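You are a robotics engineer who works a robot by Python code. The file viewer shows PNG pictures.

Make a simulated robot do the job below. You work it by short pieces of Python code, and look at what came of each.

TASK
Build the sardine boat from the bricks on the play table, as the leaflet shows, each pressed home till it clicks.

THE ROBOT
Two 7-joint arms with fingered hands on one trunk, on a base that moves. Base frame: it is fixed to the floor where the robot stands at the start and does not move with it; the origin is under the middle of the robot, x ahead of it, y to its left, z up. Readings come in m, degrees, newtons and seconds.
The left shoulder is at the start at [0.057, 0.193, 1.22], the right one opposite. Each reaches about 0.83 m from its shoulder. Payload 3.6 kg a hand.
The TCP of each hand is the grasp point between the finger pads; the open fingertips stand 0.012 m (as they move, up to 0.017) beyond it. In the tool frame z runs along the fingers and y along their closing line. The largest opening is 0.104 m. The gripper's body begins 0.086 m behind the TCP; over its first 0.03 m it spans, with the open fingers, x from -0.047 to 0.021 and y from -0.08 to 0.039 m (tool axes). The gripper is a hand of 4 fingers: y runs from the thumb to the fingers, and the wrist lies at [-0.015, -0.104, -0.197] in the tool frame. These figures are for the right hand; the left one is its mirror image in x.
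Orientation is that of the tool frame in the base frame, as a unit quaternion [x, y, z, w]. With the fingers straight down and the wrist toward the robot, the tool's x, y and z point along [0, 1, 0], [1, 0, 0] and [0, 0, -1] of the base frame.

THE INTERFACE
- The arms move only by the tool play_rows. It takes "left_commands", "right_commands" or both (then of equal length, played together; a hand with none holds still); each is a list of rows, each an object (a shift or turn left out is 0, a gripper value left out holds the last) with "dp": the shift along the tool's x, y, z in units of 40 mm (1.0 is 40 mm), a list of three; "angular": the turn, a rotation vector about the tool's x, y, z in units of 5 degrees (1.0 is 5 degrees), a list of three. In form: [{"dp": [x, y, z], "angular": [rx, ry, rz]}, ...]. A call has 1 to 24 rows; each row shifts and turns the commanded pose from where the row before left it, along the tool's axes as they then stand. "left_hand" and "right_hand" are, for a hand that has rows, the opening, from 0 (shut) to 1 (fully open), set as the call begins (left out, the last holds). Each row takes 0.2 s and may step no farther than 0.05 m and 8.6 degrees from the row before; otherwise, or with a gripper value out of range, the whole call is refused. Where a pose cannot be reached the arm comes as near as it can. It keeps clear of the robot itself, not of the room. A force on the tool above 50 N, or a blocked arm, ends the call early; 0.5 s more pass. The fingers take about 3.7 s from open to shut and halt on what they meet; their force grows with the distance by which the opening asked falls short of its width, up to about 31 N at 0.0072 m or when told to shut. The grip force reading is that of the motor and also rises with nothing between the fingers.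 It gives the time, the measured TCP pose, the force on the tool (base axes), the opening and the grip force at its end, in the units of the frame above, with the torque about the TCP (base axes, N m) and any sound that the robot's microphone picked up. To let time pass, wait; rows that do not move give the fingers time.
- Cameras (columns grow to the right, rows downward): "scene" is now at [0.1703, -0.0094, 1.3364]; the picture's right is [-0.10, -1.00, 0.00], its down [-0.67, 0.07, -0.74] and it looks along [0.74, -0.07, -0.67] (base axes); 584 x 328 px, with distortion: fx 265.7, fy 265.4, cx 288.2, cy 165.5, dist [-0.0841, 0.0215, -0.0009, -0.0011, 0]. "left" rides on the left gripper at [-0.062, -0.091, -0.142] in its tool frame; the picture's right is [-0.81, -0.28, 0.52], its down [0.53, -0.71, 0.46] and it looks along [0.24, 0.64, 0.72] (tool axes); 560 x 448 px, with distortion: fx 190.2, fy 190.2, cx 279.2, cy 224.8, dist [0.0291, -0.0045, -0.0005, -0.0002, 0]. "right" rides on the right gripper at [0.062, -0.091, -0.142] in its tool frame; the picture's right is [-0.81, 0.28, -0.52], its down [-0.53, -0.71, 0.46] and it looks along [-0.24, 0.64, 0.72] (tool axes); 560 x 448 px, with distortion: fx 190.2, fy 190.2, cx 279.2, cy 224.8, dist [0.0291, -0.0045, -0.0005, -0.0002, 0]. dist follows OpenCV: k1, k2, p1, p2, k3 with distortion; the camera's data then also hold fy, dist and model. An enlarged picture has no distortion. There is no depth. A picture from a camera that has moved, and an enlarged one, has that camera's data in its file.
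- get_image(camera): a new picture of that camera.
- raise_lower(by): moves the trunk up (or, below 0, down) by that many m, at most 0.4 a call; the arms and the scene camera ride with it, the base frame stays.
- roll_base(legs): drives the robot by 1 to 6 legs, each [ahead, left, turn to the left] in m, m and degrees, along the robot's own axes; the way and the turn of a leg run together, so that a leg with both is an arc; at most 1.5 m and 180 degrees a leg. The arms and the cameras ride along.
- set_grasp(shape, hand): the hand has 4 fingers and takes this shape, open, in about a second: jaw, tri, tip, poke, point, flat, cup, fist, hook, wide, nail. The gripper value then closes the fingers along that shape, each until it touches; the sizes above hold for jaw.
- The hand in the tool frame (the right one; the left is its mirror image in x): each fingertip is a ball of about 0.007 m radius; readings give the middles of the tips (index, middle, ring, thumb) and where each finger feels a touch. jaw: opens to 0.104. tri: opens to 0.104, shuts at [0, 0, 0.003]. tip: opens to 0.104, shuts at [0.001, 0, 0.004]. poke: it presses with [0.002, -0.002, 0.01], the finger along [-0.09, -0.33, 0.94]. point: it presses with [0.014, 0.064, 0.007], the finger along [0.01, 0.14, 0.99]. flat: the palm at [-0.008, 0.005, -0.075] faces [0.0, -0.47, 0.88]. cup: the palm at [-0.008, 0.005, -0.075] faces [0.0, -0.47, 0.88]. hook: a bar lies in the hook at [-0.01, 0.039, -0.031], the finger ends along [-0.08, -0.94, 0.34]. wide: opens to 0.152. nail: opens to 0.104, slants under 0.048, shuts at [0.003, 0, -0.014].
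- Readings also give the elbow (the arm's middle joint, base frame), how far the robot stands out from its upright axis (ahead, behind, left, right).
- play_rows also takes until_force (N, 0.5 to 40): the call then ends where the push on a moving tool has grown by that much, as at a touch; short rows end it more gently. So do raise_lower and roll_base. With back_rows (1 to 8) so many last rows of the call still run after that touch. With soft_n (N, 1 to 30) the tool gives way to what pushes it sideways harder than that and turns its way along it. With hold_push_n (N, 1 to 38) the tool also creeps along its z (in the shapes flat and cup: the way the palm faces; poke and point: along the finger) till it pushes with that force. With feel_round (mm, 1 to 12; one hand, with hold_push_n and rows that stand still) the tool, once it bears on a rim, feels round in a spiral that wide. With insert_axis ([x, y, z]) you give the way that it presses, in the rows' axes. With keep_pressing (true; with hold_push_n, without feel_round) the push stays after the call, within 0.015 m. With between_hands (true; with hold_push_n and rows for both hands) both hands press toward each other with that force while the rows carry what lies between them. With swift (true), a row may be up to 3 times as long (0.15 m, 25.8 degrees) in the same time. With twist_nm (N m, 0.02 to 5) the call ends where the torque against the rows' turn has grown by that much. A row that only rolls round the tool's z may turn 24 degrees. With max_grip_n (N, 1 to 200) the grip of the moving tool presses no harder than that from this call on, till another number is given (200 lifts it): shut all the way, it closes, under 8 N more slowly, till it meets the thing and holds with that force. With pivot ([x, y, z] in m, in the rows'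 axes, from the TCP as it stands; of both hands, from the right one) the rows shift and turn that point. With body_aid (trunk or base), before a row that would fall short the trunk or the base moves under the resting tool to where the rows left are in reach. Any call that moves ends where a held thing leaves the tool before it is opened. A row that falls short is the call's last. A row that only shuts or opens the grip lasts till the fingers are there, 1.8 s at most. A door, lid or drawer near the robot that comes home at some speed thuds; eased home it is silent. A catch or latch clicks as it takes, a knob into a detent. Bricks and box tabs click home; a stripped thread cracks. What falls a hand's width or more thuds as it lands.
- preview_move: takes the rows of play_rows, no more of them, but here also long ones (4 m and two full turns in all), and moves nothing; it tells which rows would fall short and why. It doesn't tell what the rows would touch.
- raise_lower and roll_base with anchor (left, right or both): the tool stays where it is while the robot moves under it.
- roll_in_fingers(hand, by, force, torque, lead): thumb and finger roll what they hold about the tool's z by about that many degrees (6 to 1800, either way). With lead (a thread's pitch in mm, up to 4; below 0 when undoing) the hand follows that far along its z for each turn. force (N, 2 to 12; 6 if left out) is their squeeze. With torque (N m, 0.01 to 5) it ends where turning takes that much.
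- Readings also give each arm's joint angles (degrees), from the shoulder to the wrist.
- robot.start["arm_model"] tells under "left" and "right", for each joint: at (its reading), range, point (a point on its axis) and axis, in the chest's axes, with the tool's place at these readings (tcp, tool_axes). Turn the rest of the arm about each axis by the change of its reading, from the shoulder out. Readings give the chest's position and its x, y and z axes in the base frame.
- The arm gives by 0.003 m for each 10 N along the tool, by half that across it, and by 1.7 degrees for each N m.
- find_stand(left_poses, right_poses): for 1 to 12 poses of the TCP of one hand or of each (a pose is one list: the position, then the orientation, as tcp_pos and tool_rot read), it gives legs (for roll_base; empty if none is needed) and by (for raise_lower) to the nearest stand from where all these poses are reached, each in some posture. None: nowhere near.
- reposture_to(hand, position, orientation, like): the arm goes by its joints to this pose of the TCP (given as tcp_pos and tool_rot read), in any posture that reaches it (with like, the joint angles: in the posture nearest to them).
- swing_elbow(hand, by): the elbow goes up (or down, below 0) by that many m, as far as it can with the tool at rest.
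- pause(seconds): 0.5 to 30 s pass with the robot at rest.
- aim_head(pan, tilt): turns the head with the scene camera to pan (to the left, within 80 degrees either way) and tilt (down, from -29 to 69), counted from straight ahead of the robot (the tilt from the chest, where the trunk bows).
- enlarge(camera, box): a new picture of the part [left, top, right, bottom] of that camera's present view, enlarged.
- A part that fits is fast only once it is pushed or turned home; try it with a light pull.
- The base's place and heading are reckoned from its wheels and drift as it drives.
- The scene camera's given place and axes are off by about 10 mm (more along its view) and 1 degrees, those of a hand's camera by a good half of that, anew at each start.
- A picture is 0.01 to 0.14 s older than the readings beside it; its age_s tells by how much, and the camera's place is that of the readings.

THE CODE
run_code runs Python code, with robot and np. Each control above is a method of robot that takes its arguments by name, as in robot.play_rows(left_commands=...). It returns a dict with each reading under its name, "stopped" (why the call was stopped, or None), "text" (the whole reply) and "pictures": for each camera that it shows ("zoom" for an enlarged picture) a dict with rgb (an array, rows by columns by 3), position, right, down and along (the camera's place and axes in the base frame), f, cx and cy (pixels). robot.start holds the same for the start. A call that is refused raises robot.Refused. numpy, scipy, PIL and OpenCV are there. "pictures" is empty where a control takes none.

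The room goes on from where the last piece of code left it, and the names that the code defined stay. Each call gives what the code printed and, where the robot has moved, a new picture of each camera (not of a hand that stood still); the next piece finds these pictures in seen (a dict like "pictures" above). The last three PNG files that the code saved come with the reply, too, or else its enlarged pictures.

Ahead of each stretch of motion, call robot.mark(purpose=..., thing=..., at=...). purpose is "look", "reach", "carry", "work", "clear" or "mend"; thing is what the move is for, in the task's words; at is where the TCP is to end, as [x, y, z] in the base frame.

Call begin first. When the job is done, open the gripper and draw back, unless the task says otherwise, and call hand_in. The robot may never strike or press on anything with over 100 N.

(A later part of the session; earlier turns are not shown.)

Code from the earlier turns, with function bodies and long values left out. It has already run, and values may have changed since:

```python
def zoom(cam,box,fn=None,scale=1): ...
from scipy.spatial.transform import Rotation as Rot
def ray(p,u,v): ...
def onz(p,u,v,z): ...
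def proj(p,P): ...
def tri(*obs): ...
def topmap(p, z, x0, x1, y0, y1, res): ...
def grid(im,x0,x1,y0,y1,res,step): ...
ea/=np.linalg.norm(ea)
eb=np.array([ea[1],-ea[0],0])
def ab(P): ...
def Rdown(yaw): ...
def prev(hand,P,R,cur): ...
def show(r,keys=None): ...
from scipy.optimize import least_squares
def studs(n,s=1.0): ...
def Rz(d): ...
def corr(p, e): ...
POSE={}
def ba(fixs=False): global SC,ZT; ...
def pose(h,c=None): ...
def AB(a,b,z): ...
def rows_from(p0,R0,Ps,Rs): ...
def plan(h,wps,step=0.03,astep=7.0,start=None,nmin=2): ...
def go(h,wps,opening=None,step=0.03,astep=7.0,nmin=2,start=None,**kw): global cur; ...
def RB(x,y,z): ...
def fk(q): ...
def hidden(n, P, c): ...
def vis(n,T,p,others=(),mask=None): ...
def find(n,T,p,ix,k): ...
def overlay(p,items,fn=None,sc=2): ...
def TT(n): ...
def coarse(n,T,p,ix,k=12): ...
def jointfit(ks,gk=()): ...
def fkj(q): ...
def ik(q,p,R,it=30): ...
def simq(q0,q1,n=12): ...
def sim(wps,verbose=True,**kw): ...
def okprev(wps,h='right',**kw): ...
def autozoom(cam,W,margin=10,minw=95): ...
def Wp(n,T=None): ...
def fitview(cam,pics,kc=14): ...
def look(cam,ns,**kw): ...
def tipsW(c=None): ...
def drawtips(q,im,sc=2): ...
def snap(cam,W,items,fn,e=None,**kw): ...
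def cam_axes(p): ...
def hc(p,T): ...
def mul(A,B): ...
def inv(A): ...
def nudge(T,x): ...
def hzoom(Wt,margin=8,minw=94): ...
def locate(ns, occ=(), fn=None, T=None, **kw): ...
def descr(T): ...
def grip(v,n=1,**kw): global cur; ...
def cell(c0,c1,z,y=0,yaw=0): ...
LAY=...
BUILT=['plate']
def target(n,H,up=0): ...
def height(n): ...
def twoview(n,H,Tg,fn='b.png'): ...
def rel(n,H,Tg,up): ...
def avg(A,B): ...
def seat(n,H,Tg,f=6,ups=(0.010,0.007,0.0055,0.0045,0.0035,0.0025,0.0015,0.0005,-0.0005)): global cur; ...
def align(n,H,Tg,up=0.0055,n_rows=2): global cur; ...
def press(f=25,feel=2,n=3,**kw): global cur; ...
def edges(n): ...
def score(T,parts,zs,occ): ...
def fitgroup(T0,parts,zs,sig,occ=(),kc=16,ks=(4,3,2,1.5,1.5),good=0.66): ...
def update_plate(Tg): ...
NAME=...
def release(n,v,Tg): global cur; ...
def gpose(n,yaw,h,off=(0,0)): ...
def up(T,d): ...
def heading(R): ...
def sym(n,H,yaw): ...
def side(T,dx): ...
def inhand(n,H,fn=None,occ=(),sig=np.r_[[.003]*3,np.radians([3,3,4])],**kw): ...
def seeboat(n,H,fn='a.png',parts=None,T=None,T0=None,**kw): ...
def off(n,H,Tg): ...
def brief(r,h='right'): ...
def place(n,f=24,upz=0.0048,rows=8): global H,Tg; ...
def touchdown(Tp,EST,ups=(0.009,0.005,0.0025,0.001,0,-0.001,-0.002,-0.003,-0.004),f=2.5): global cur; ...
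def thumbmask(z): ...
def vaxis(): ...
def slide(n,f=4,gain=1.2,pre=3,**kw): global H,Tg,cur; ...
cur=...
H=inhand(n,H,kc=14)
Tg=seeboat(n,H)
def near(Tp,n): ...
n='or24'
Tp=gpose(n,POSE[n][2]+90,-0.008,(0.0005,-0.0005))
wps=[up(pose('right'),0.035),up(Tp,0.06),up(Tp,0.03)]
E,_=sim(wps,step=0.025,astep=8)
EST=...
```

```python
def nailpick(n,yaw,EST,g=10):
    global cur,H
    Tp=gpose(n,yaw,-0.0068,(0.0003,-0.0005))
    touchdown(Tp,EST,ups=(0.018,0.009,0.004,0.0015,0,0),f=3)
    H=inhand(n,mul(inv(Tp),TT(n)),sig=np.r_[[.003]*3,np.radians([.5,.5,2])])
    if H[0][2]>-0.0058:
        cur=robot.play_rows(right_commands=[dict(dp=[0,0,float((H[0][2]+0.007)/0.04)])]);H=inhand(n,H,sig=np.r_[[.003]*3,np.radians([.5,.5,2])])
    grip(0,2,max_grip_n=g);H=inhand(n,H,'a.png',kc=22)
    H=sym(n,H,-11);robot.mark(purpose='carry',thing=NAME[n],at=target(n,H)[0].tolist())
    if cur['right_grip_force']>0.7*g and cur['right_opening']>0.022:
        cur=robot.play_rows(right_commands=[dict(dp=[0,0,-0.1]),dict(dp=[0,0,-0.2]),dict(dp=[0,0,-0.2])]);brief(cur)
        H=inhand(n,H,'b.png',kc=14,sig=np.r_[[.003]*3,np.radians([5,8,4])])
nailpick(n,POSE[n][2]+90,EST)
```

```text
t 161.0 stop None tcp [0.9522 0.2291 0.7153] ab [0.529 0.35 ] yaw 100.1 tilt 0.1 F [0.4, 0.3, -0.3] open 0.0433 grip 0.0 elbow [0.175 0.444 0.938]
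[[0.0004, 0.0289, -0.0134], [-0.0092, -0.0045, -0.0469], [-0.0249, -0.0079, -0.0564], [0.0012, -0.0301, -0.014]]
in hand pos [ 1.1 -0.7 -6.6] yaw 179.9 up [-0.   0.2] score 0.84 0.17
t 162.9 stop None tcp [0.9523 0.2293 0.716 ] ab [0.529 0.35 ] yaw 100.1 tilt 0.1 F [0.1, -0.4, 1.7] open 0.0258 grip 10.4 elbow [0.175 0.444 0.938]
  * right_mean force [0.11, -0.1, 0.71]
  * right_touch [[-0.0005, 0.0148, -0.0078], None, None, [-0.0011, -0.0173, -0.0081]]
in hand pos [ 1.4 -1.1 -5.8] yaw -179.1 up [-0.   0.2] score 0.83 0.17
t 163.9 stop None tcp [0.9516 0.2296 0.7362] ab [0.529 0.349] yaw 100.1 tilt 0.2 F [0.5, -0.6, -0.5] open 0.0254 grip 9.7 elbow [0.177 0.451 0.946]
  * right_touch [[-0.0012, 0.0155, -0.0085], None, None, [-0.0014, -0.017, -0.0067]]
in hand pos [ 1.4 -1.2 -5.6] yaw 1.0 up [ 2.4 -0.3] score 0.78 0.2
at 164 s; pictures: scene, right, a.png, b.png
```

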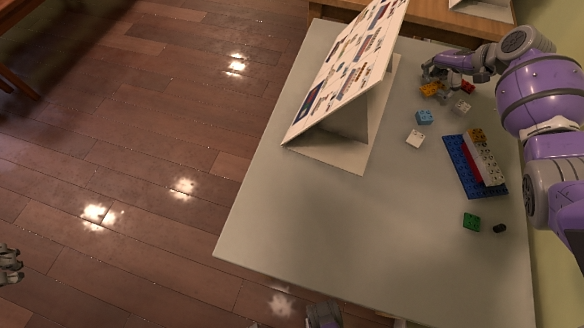

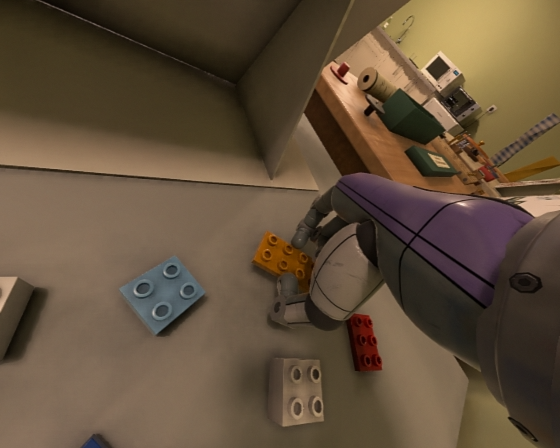

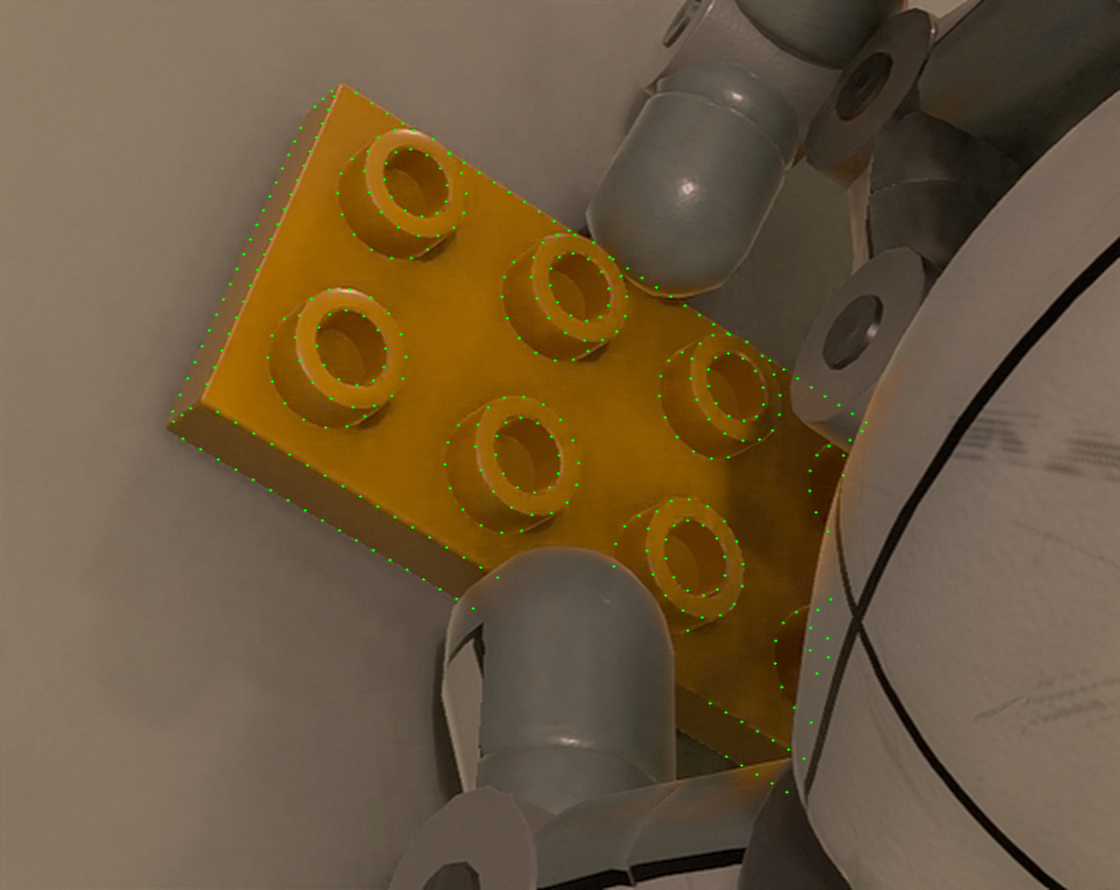

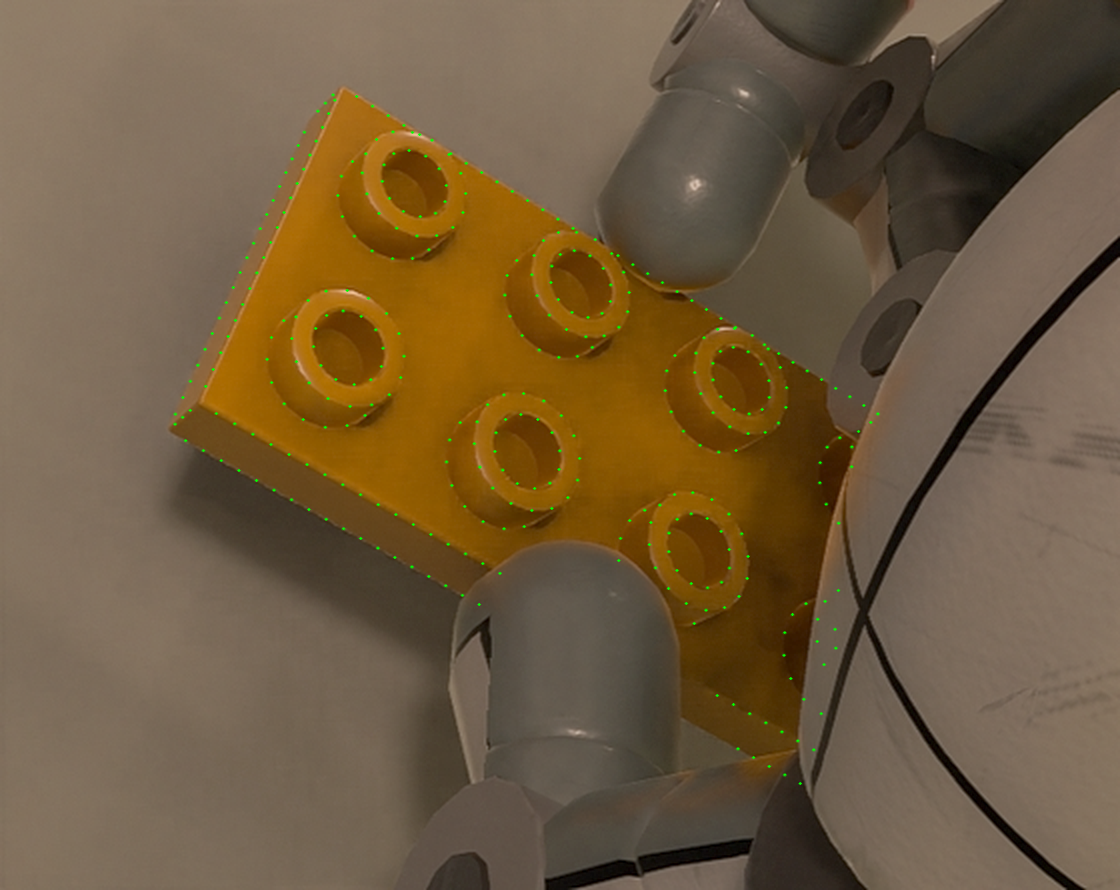

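```python
def engage(n,upz=0.0048,f=3):
    global H,Tg
    robot.mark(purpose='work',thing=NAME[n],at=target(n,H)[0].tolist())
    align(n,H,Tg,upz);H=inhand(n,H,kc=4);Tg=seeboat(n,H)
    if np.linalg.norm(off(n,H,Tg)[0][:2])>0.002:return False
    for i in range(2):
        slide(n,f,1.0,0,insert_axis=vaxis());o=off(n,H,Tg)[0]
        if np.linalg.norm(o[:2])<0.0005 or o[2]<0.0033:return True
    return False
T1=side(target(n,H,0.013),-0.001);p,R=pose('right');wps=[(np.r_[p[:2]-0.01*ea[:2]+0.008*eb[:2],0.775],Rdown(94)),up(T1,0.018),T1];E,Wr=sim(wps,step=0.025,astep=8)
if E[:,1].max()<0.525 and Wr[:,1].min()>0.31 and okprev(wps,step=0.025,astep=8):
    go('right',wps,step=0.025,astep=8);H=inhand(n,H,kc=10);Tg=seeboat(n,H,'b.png')
    if np.linalg.norm(off(n,H,Tg)[0][:2])<0.007:print(engage(n))
```

```text
sim: elbow end [0.016 0.403 0.854] max b 0.483 min z 0.854 wrist end [0.28  0.377 0.971] b range 0.377 0.432 err 0.0 q [  23.   11.   36.  119.  -20. -103.   61.]
t 167.7 stop None tcp [0.9432 0.0118 0.7717] ab [0.343 0.462] yaw -9.6 tilt 2.4 F [0.8, 0.1, 0.0] open 0.0253 grip 10.0 elbow [0.015 0.396 0.853]
  * right_touch [[-0.002, 0.0152, -0.0081], None, None, [-0.0005, -0.0163, -0.0068]]
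in hand pos [ 1.  -1.4 -5.6] yaw -0.3 up [ 3.7 -0.6] score 0.79 0.18
boat shift(tool) [0.4 0.9 0.7] [-0.1  -0.01 -0.85] score 0.81 0.22
>> piece from its seat: pos [-1.4  1.1 11.3] yaw 0.4 up [1.3 0.2]
plate [9.43400e-01 1.40000e-02 8.03838e+01] z 0.7213
t 168.4 stop None tcp [0.9455 0.0117 0.7657] ab [0.344 0.464] yaw -10.0 tilt 3.6 F [-1.4, -0.8, 0.4] open 0.0253 grip 9.9 elbow [0.01  0.396 0.851]
  * right_touch [[-0.0021, 0.0149, -0.0079], None, None, [0.0, -0.0172, -0.0063]]
in hand pos [ 1.1 -1.5 -5.7] yaw -0.3 up [ 3.3 -0.6] score 0.78 0.17
boat shift(tool) [ 0.1  1.2 -0.3] [-0.09  0.04 -0.08] score 0.81 0.22
>> piece from its seat: pos [-1.3  0.1  4.4] yaw -0.1 up [-0.2 -0.1]
plate [9.44600e-01 1.39000e-02 8.04554e+01] z 0.7223
t 169.2 stop None tcp [0.9445 0.0131 0.7659] ab [0.345 0.462] yaw -10.1 tilt 3.7 F [-1.0, -1.5, 3.5] open 0.0254 grip 9.7 elbow [0.013 0.397 0.852]
  * right_touch [[-0.0016, 0.0155, -0.0078], None, None, [-0.0025, -0.017, -0.0073]]
in hand pos [ 0.9 -1.4 -5.7] yaw -0.7 up [ 3.5 -0.6] score 0.80 0.19
boat shift(tool) [-0.2 -1.2 -1.2] [-0.08  0.08 -0.09] score 0.84 0.21
>> piece from its seat: pos [0.  0.1 3.7] yaw 0.1 up [-0.2  0.1]
plate [9.4340e-01 1.3900e-02 8.0541e+01] z 0.7232
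True
at 169 s; pictures: scene, right, b.png, a.png
```

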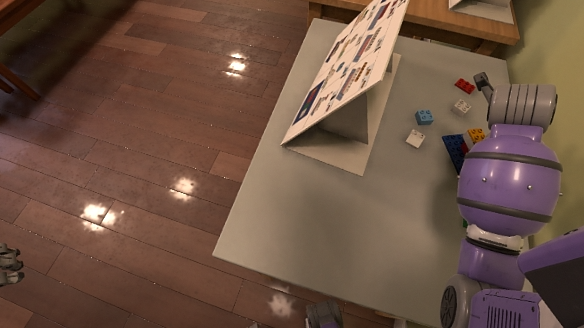

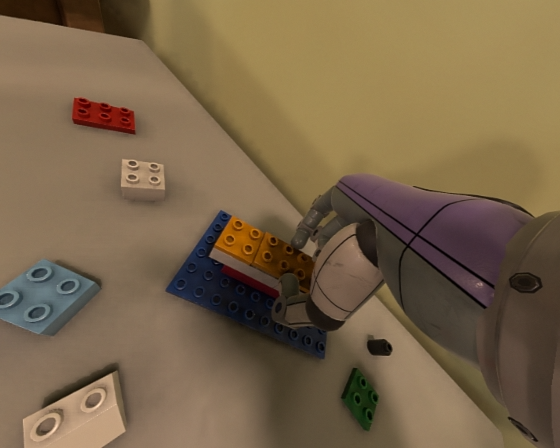

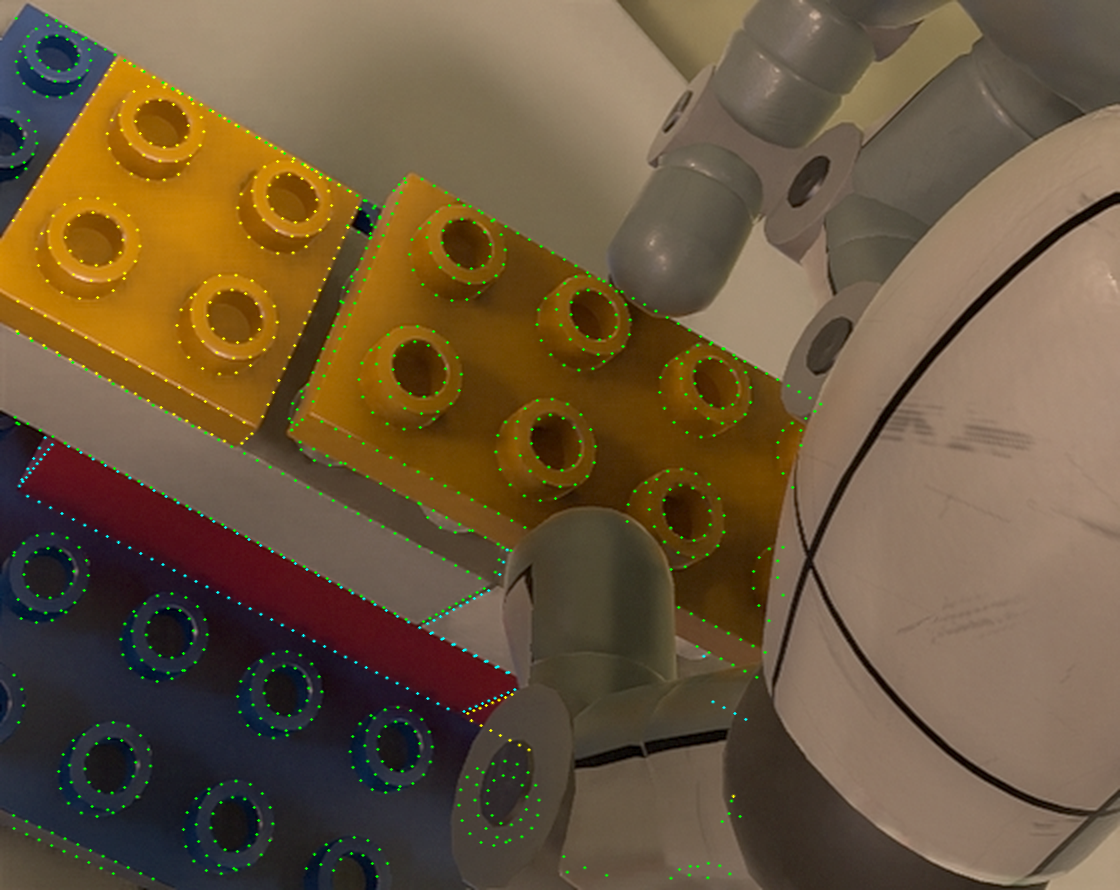

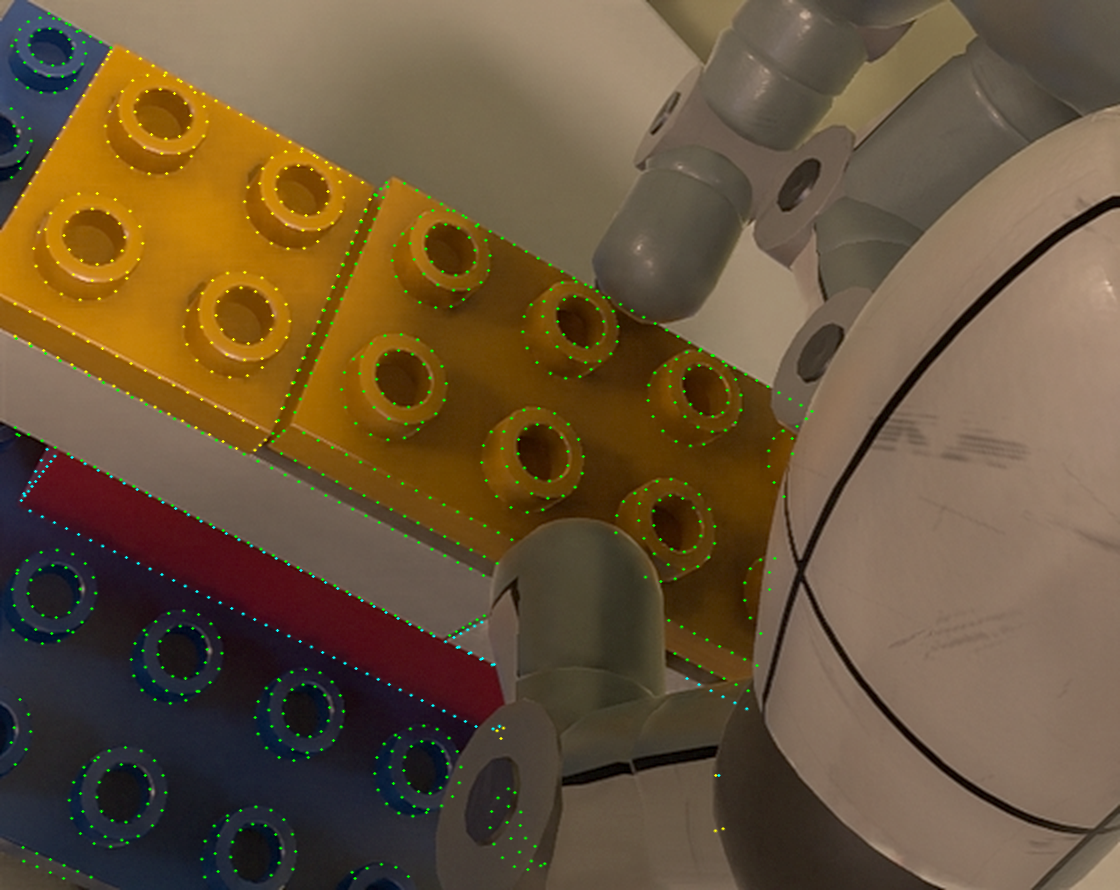

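```python
grip(0,1,max_grip_n=200);H=inhand(n,H,kc=10)
if cur['right_grip_force']>27:
    press(20,0,10,insert_axis=vaxis());H=inhand(n,H,kc=14);Tg=seeboat(n,H)
```

```text
t 169.8 stop None tcp [0.9453 0.0144 0.7657] ab [0.346 0.462] yaw -10.1 tilt 3.7 F [0.1, -0.5, 4.0] open 0.0249 grip 30.5 elbow [0.013 0.397 0.852]
  * right_mean force [-0.58, -0.87, 3.75]
  * right_touch [[0.0, 0.0149, -0.0077], None, None, [-0.0013, -0.0171, -0.0067]]
in hand pos [ 1.5 -1.2 -5.6] yaw -2.8 up [ 3.7 -0.3] score 0.82 0.18
t 171.9 stop None tcp [0.9454 0.0137 0.7607] ab [0.346 0.463] yaw -10.2 tilt 4.1 F [-1.4, -3.3, 19.0] open 0.0255 grip 30.9 elbow [0.009 0.393 0.854]
  * right_mean force [-2.73, -2.12, 16.43]
  * right_touch [[0.0004, 0.0155, -0.0075], None, None, [-0.0011, -0.016, -0.008]]
in hand pos [ 1.9 -1.  -5.8] yaw -3.0 up [ 3.3 -0.1] score 0.73 0.18
boat shift(tool) [1.8 0.8 0.5] [ 0.08  0.02 -2.23] score 0.82 0.21
>> piece from its seat: pos [-0.1 -0.2  0.2] yaw -0.0 up [-0.7  0.1]
plate [9.44600e-01 1.55000e-02 8.27741e+01] z 0.7217
at 172 s; pictures: scene, right, a.png
```

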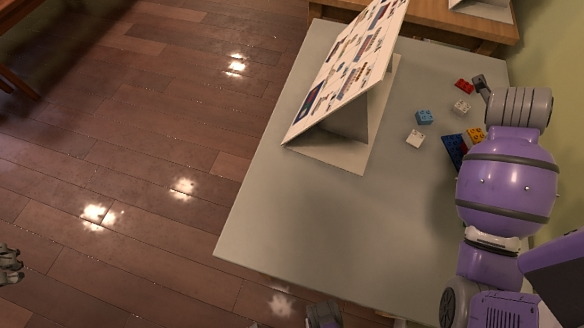

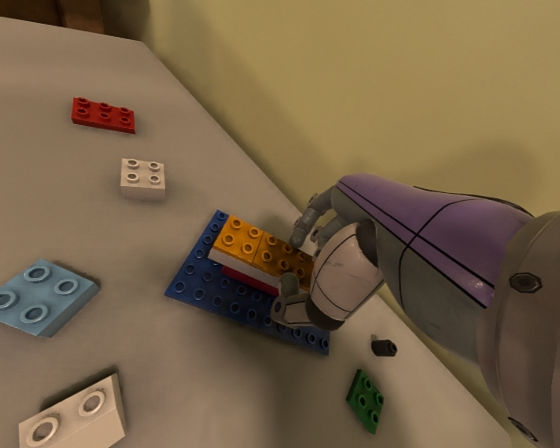

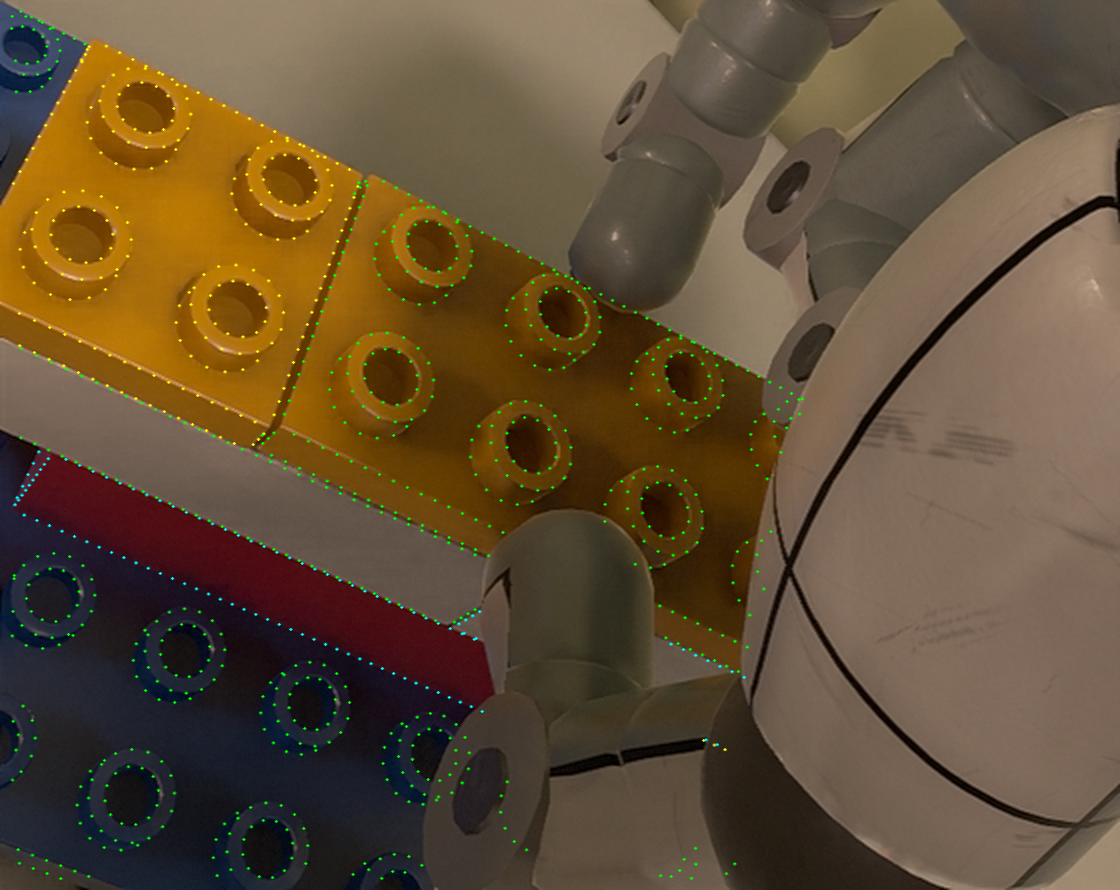

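```python
cur=robot.play_rows(right_commands=[dict(angular=[0,-0.2,0])]*2+[{}]*3,hold_push_n=25,insert_axis=vaxis(),pivot=[0,0,-0.007]);brief(cur)
H=inhand(n,H,kc=14);Tg=seeboat(n,H)
```

```text
t 173.1 stop None tcp [0.9458 0.0135 0.7602] ab [0.346 0.463] yaw -10.3 tilt 2.2 F [-1.7, -2.7, 24.3] open 0.0265 grip 31.2 elbow [0.018 0.393 0.853]
  * right_mean force [-2.06, -3.09, 24.79]
  * right_touch [[0.0001, 0.0146, -0.0085], None, None, [-0.0003, -0.0172, -0.0076]]
  * heard click
in hand pos [ 2.  -1.2 -6.4] yaw -3.4 up [ 2.2 -0.3] score 0.73 0.19
boat shift(tool) [0.  0.4 0. ] [-0.1  -0.05 -0.24] score 0.80 0.22
>> piece from its seat: pos [-0.1 -0.1 -0.1] yaw 0.0 up [-0.  0.]
plate [9.44900e-01 1.55000e-02 8.30091e+01] z 0.722
at 173 s; pictures: scene, a.png
```

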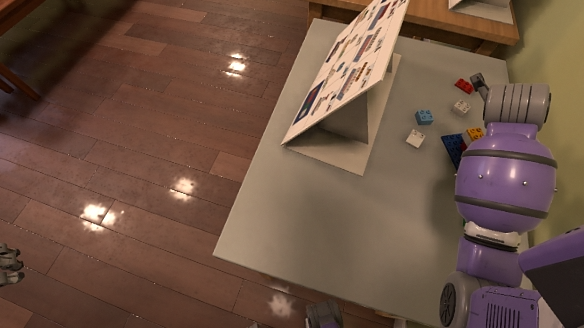

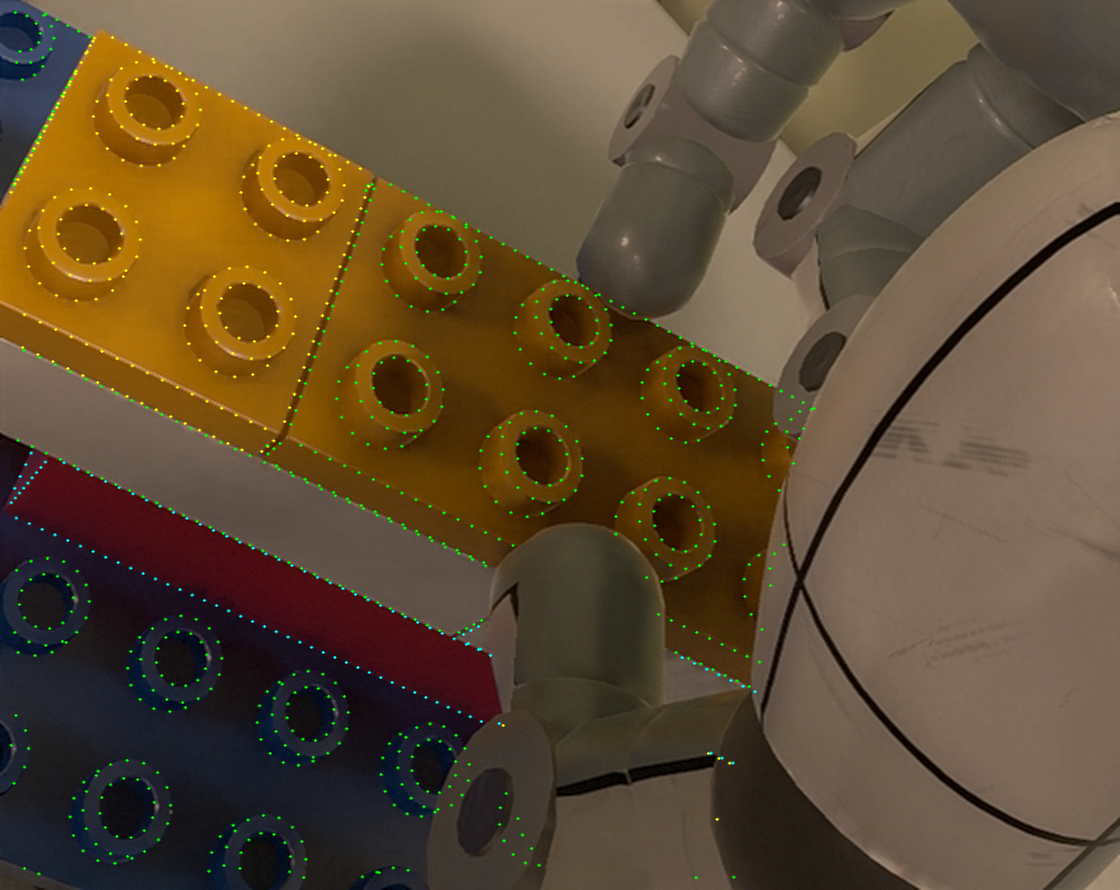

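```python
release(n,0.42,Tg)
n='green';Tp=gpose(n,POSE[n][2],-0.007,(0.0005,-0.0005));near(Tp,n)
print(Wp('w24a',mul(inv(Tp),mul(TT('plate'),LAY['w24a']))).min(0),Wp('w24a',mul(inv(Tp),mul(TT('plate'),LAY['w24a']))).max(0),mul(inv(Tp),TT('black'))[0])
robot.mark(purpose='reach',thing=NAME[n],at=Tp[0].tolist())
wps=[up(pose('right'),0.035),up(Tp,0.07),up(Tp,0.032)];E,_=sim(wps,step=0.025,astep=8);print(E,okprev(wps,step=0.025,astep=8))
```

```text
plate [9.44900e-01 1.55000e-02 8.30091e+01] z 0.722
eased [2.8, 0.8, 11.8] [0.9467, 0.0147, 0.761] None
t 175.7 stop None tcp [0.9469 0.0149 0.7608] ab [0.347 0.463] yaw -9.9 tilt 2.0 F [0.4, -0.2, -0.4] open 0.0435 grip 0.0 elbow [0.012 0.393 0.852]
  * right_mean force [0.14, -0.18, 0.8]
near plate [ 0.005  0.051 -0.008] [ 0.005  0.051 -0.008]
[-0.04150168  0.08157049 -0.05568404] [ 0.01798294  0.15214932 -0.0326    ] [-0.05263689  0.00366385 -0.007     ]
sim: elbow end [-0.191  0.489  0.942] max b 0.503 min z 0.853 wrist end [0.097 0.462 0.944] b range 0.377 0.462 err 0.0 q [-22.   2.  44. 137.  25. -59.  15.]
[[ 0.024  0.396  0.853]
 [ 0.032  0.399  0.855]
 [ 0.015  0.411  0.855]
 [-0.012  0.424  0.856]
 [-0.046  0.437  0.861]
 [-0.085  0.449  0.871]
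 [-0.123  0.461  0.888]
 [-0.157  0.472  0.909]
 [-0.18   0.486  0.932]
 [-0.188  0.503  0.95 ]
 [-0.19   0.494  0.945]
 [-0.191  0.489  0.942]] True
at 176 s; pictures: scene, right
```

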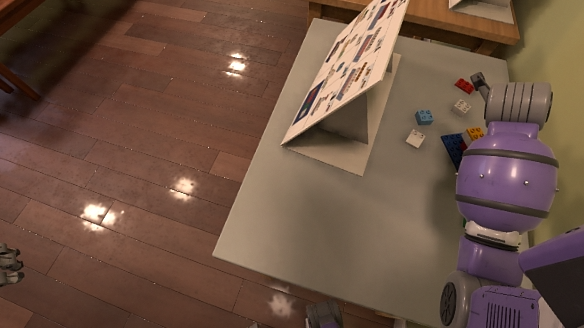

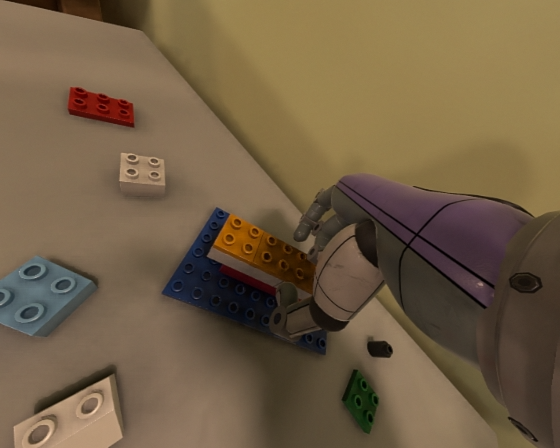

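```python
rows,_,_=plan('right',wps,step=0.025,astep=8)
cur=robot.play_rows(right_commands=rows[:8]);brief(cur)
if ab(cur['right_elbow'])[1]<0.50:
    cur=robot.play_rows(right_commands=rows[8:]);brief(cur)
    EST=locate([n],fn='a.png');print(descr(mul(inv(EST),TT(n))),cur['right_joint angles'])
```

```text
t 177.8 stop None tcp [ 0.8704 -0.0868  0.7862] ab [0.22  0.455] yaw 37.0 tilt 0.6 F [-1.4, 0.1, 0.2] open 0.0434 grip 0.0 elbow [-0.155  0.532  0.954]
at 178 s; pictures: scene, right
```

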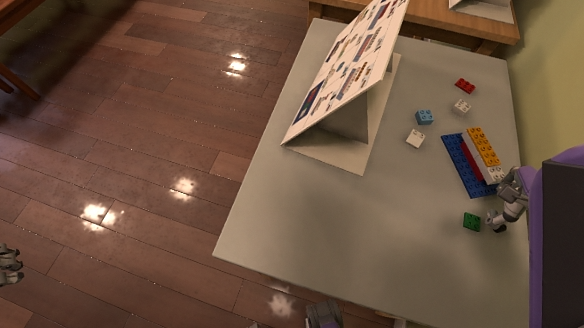

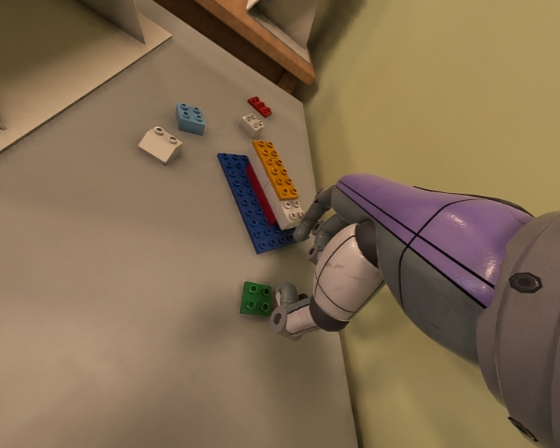

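```python
print(cur['right_joint angles'])
cur=robot.swing_elbow(hand='right',by=-0.05);brief(cur);print(cur['right_joint angles'])
wps=[up(Tp,0.055),up(Tp,0.03),Tp];E,_=sim(wps,step=0.025,astep=8);print(E)
```

```text
[-22.5, 12.4, 41.2, 143.3, 14.3, -73.2, 43.8]
t 178.6 stop None tcp [ 0.8702 -0.0865  0.7859] ab [0.221 0.455] yaw 37.0 tilt 0.7 F [0.8, -0.4, -0.1] open 0.0434 grip 0.1 elbow [-0.159  0.459  0.904]
[-11.0, 0.7, 47.1, 143.1, 14.9, -77.6, 26.5]
sim: elbow end [-0.191  0.471  0.931] max b 0.488 min z 0.913 wrist end [0.097 0.462 0.912] b range 0.442 0.462 err 0.0 q [-19.  -1.  42. 131.  23. -55.  11.]
[[-0.169  0.467  0.913]
 [-0.185  0.478  0.93 ]
 [-0.19   0.488  0.941]
 [-0.191  0.48   0.937]
 [-0.192  0.474  0.933]
 [-0.191  0.471  0.931]]
at 179 s; pictures: scene
```

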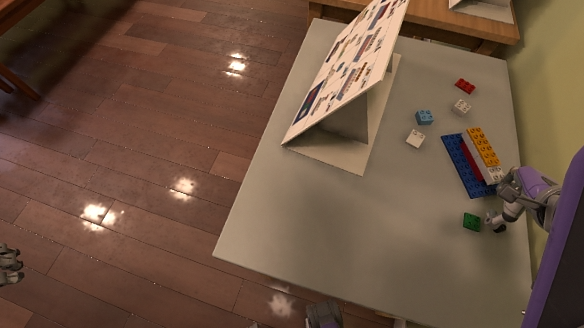

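```python
def ikfix(T,q2,dz=0,dxy=(0,0)):
    CH=np.array(cur['chest axes']).T;CP=np.array(cur['chest position'])
    fw=Rz(cur['robot x, y, heading'][2]).apply([1,0,0]);CP=CP+[0,0,dz]-fw*dz*0.22+dxy[0]*ea+dxy[1]*eb;CH=CH@Rot.from_euler('y',-dz*79,degrees=True).as_matrix()
    def f(q):
        p,R,_,_=fkj(q);return np.r_[p-CH.T@(T[0]-CP),Rot.from_matrix(R@(CH.T@T[1].as_matrix()).T).as_rotvec()*.2,(q[1]-q2)*.01]
    s=least_squares(f,cur['right_joint angles']);return ab(CH@fkj(s.x)[2][3]+CP),s.x.round(),round(s.cost,6)
for dz in(0,0.06,0.12):
    for u in(0,0.03):print(dz,u,ikfix(up(Tp,u),12.4,dz))
print(ikfix(pose('right'),12.4))
print('black',ikfix(gpose('black',-7,0.017),12.4),ikfix(gpose('black',-7,0.017),12.4,0.06))
print('green -38',ikfix(gpose('green',-38,-0.007),12.4))
```

```text
0 0 (array([-0.174,  0.541,  0.976]), array([-29.,  12.,  34., 131.,  16., -49.,  32.]), np.float64(0.0))
0 0.03 (array([-0.177,  0.545,  0.984]), array([-31.,  12.,  38., 137.,  20., -53.,  32.]), np.float64(0.0))
0.06 0 (array([-0.166,  0.532,  1.009]), array([-27.,  12.,  28., 119.,  10., -42.,  33.]), np.float64(0.0))
0.06 0.03 (array([-0.172,  0.538,  1.018]), array([-29.,  12.,  30., 125.,  13., -47.,  32.]), np.float64(0.0))
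0.12 0 (array([-0.154,  0.521,  1.043]), array([-25.,  12.,  23., 106.,   5., -35.,  35.]), np.float64(0.0))
0.12 0.03 (array([-0.162,  0.528,  1.052]), array([-27.,  12.,  25., 112.,   7., -40.,  33.]), np.float64(0.0))
(array([-0.154,  0.53 ,  0.951]), array([-22.,  12.,  41., 143.,  15., -73.,  44.]), np.float64(0.0))
black (array([-0.132,  0.511,  0.923]), array([-15.,  12.,  34., 134.,  -6., -93.,  81.]), np.float64(0.0)) (array([-0.132,  0.507,  0.971]), array([-16.,  12.,  27., 122., -11., -85.,  86.]), np.float64(0.0))
green -38 (array([-0.069,  0.46 ,  0.873]), array([   2.,   12.,   22.,  125.,  -16., -118.,  106.]), np.float64(0.0))
at 179 s; pictures: none, as the robot has not moved
```

```python
res=[ikfix(up(Tp,u),12.4,0,(-0.034,-0.049)) for u in(0,0.03,0.06)];print(res)
if max(r[0][1] for r in res)<0.515:
    cur=robot.roll_base(legs=[[0,0.06,0]],anchor='right');brief(cur);print(cur['right_joint angles'],ab(cur['robot x, y, heading'][:2]),cur['robot x, y, heading'])
    EST=locate([n,'slope','blue'],fn='a.png');print(descr(mul(inv(EST),TT(n))),EST[0]-pose('right')[0])
```

```text
[(array([-0.188,  0.483,  0.953]), array([-23.,  12.,  44., 123.,  31., -50.,  16.]), np.float64(0.0)), (array([-0.191,  0.486,  0.958]), array([-23.,  12.,  48., 128.,  33., -55.,  16.]), np.float64(0.0)), (array([-0.191,  0.488,  0.959]), array([-24.,  12.,  53., 132.,  36., -61.,  16.]), np.float64(0.0))]
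t 180.3 stop None tcp [ 0.8735 -0.0855  0.7875] ab [0.223 0.457] yaw 37.0 tilt 0.6 F [-0.7, -0.5, 0.1] open 0.0434 grip 0.0 elbow [-0.16   0.447  0.908]
[-9.7, 9.0, 53.9, 133.6, 23.1, -76.1, 24.4] [-0.226  0.171  0.7  ] [0.3867, -0.3028, 91.8]
locate shift(tool) [-0.9  2.6 -1.9] [-0.05  0.07 -0.01] score 0.84 0.17
pos [ -5.7 -17.8  63.7] yaw 74.8 up [ 0.4 -0.4] [-0.00264966 -0.00074469 -0.00186838]
at 180 s; pictures: scene, left, a.png
```

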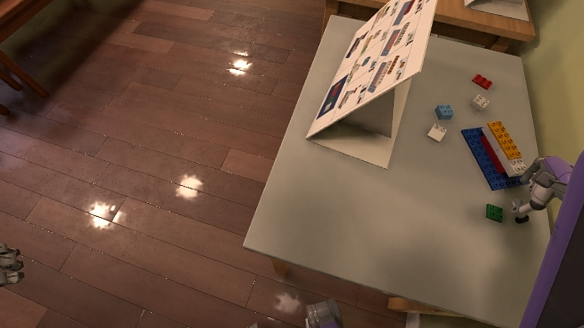

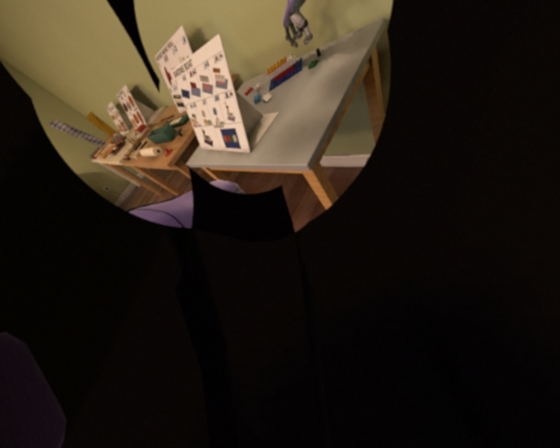

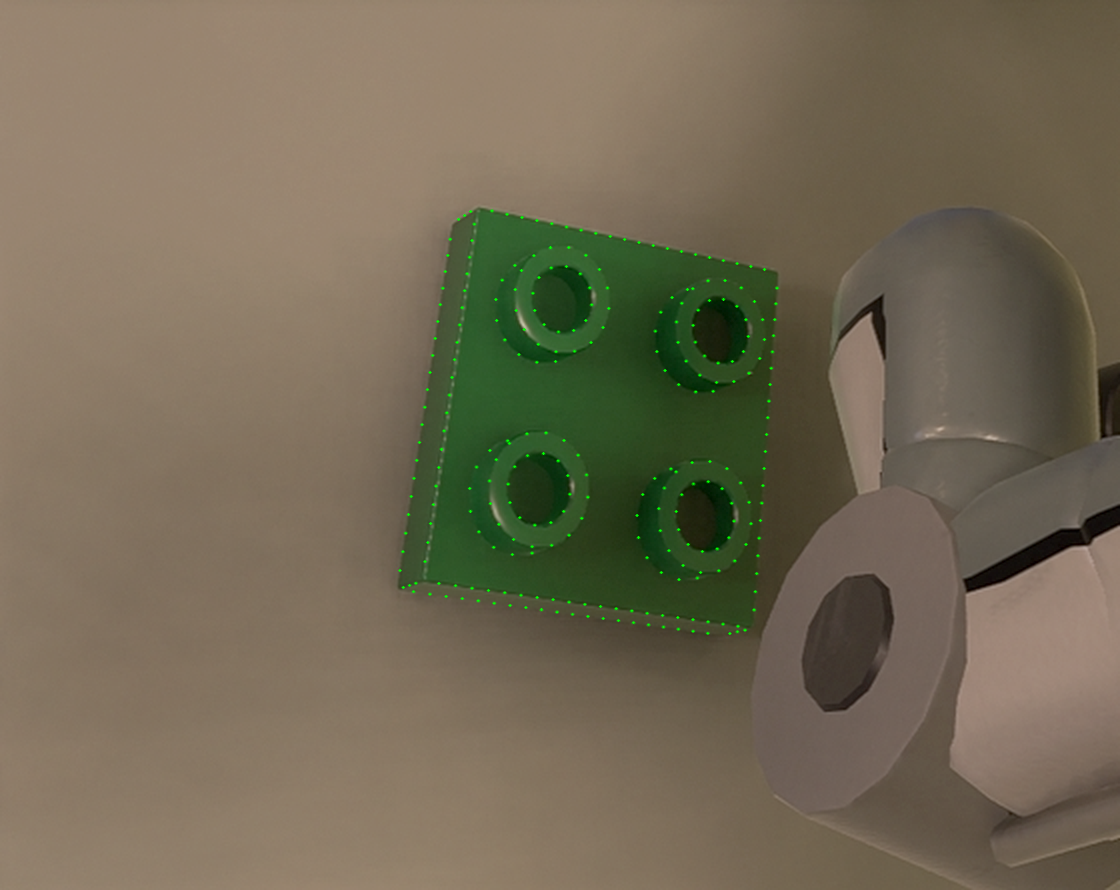

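```python
wps=[up(Tp,0.055),up(Tp,0.028)]
if okprev(wps,start=EST,step=0.02):
    go('right',wps,start=EST,step=0.02)
    EST=locate([n]);print(descr(mul(inv(EST),TT(n))))
    if ab(cur['right_elbow'])[1]<0.52:nailpick(n,POSE[n][2],EST)
```

```text
t 181.7 stop None tcp [ 0.8641 -0.0989  0.7437] ab [0.207 0.457] yaw 52.3 tilt 0.3 F [-1.2, -0.4, -0.2] open 0.0434 grip 0.1 elbow [-0.189  0.487  0.956]
locate shift(tool) [-1.7  2.6 -1.1] [0.03 0.02 0.1 ] score 0.91 0.19
pos [ 0.4 -2.3 20.6] yaw 90.2 up [0.2 0.2]
t 183.5 stop None tcp [ 0.8624 -0.1036  0.7154] ab [0.202 0.458] yaw 51.8 tilt 0.3 F [-0.1, 0.8, 0.5] open 0.0434 grip 0.1 elbow [-0.188  0.49   0.959]
[[0.0017, 0.0286, -0.0137], [-0.0094, -0.0035, -0.0476], [-0.0248, -0.0066, -0.0554], [0.0011, -0.0299, -0.0153]]
in hand pos [ 1.6  0.9 -6.4] yaw 89.7 up [-0.  -0.1] score 0.84 0.2
t 185.2 stop None tcp [ 0.8633 -0.1035  0.7171] ab [0.203 0.459] yaw 51.8 tilt 0.3 F [0.1, -0.4, 2.6] open 0.0252 grip 10.4 elbow [-0.186  0.49   0.959]
  * right_mean force [-0.17, 0.0, 0.62]
  * right_touch [[-0.0002, 0.0152, -0.008], None, None, [-0.0011, -0.0172, -0.0083]]
in hand pos [ 1.9 -1.4 -5.7] yaw 89.3 up [-0.1 -0.1] score 0.84 0.21
t 186.2 stop None tcp [ 0.8613 -0.1028  0.735 ] ab [0.202 0.457] yaw 51.8 tilt 0.3 F [-0.4, -0.3, -0.5] open 0.0248 grip 9.8 elbow [-0.185  0.496  0.966]
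  * right_touch [[-0.0011, 0.0157, -0.0081], None, None, [-0.0009, -0.0169, -0.0066]]
in hand pos [ 2.  -1.6 -5.4] yaw -1.3 up [ 2.4 -0.3] score 0.85 0.18
at 186 s; pictures: scene, right, a.png, b.png
```

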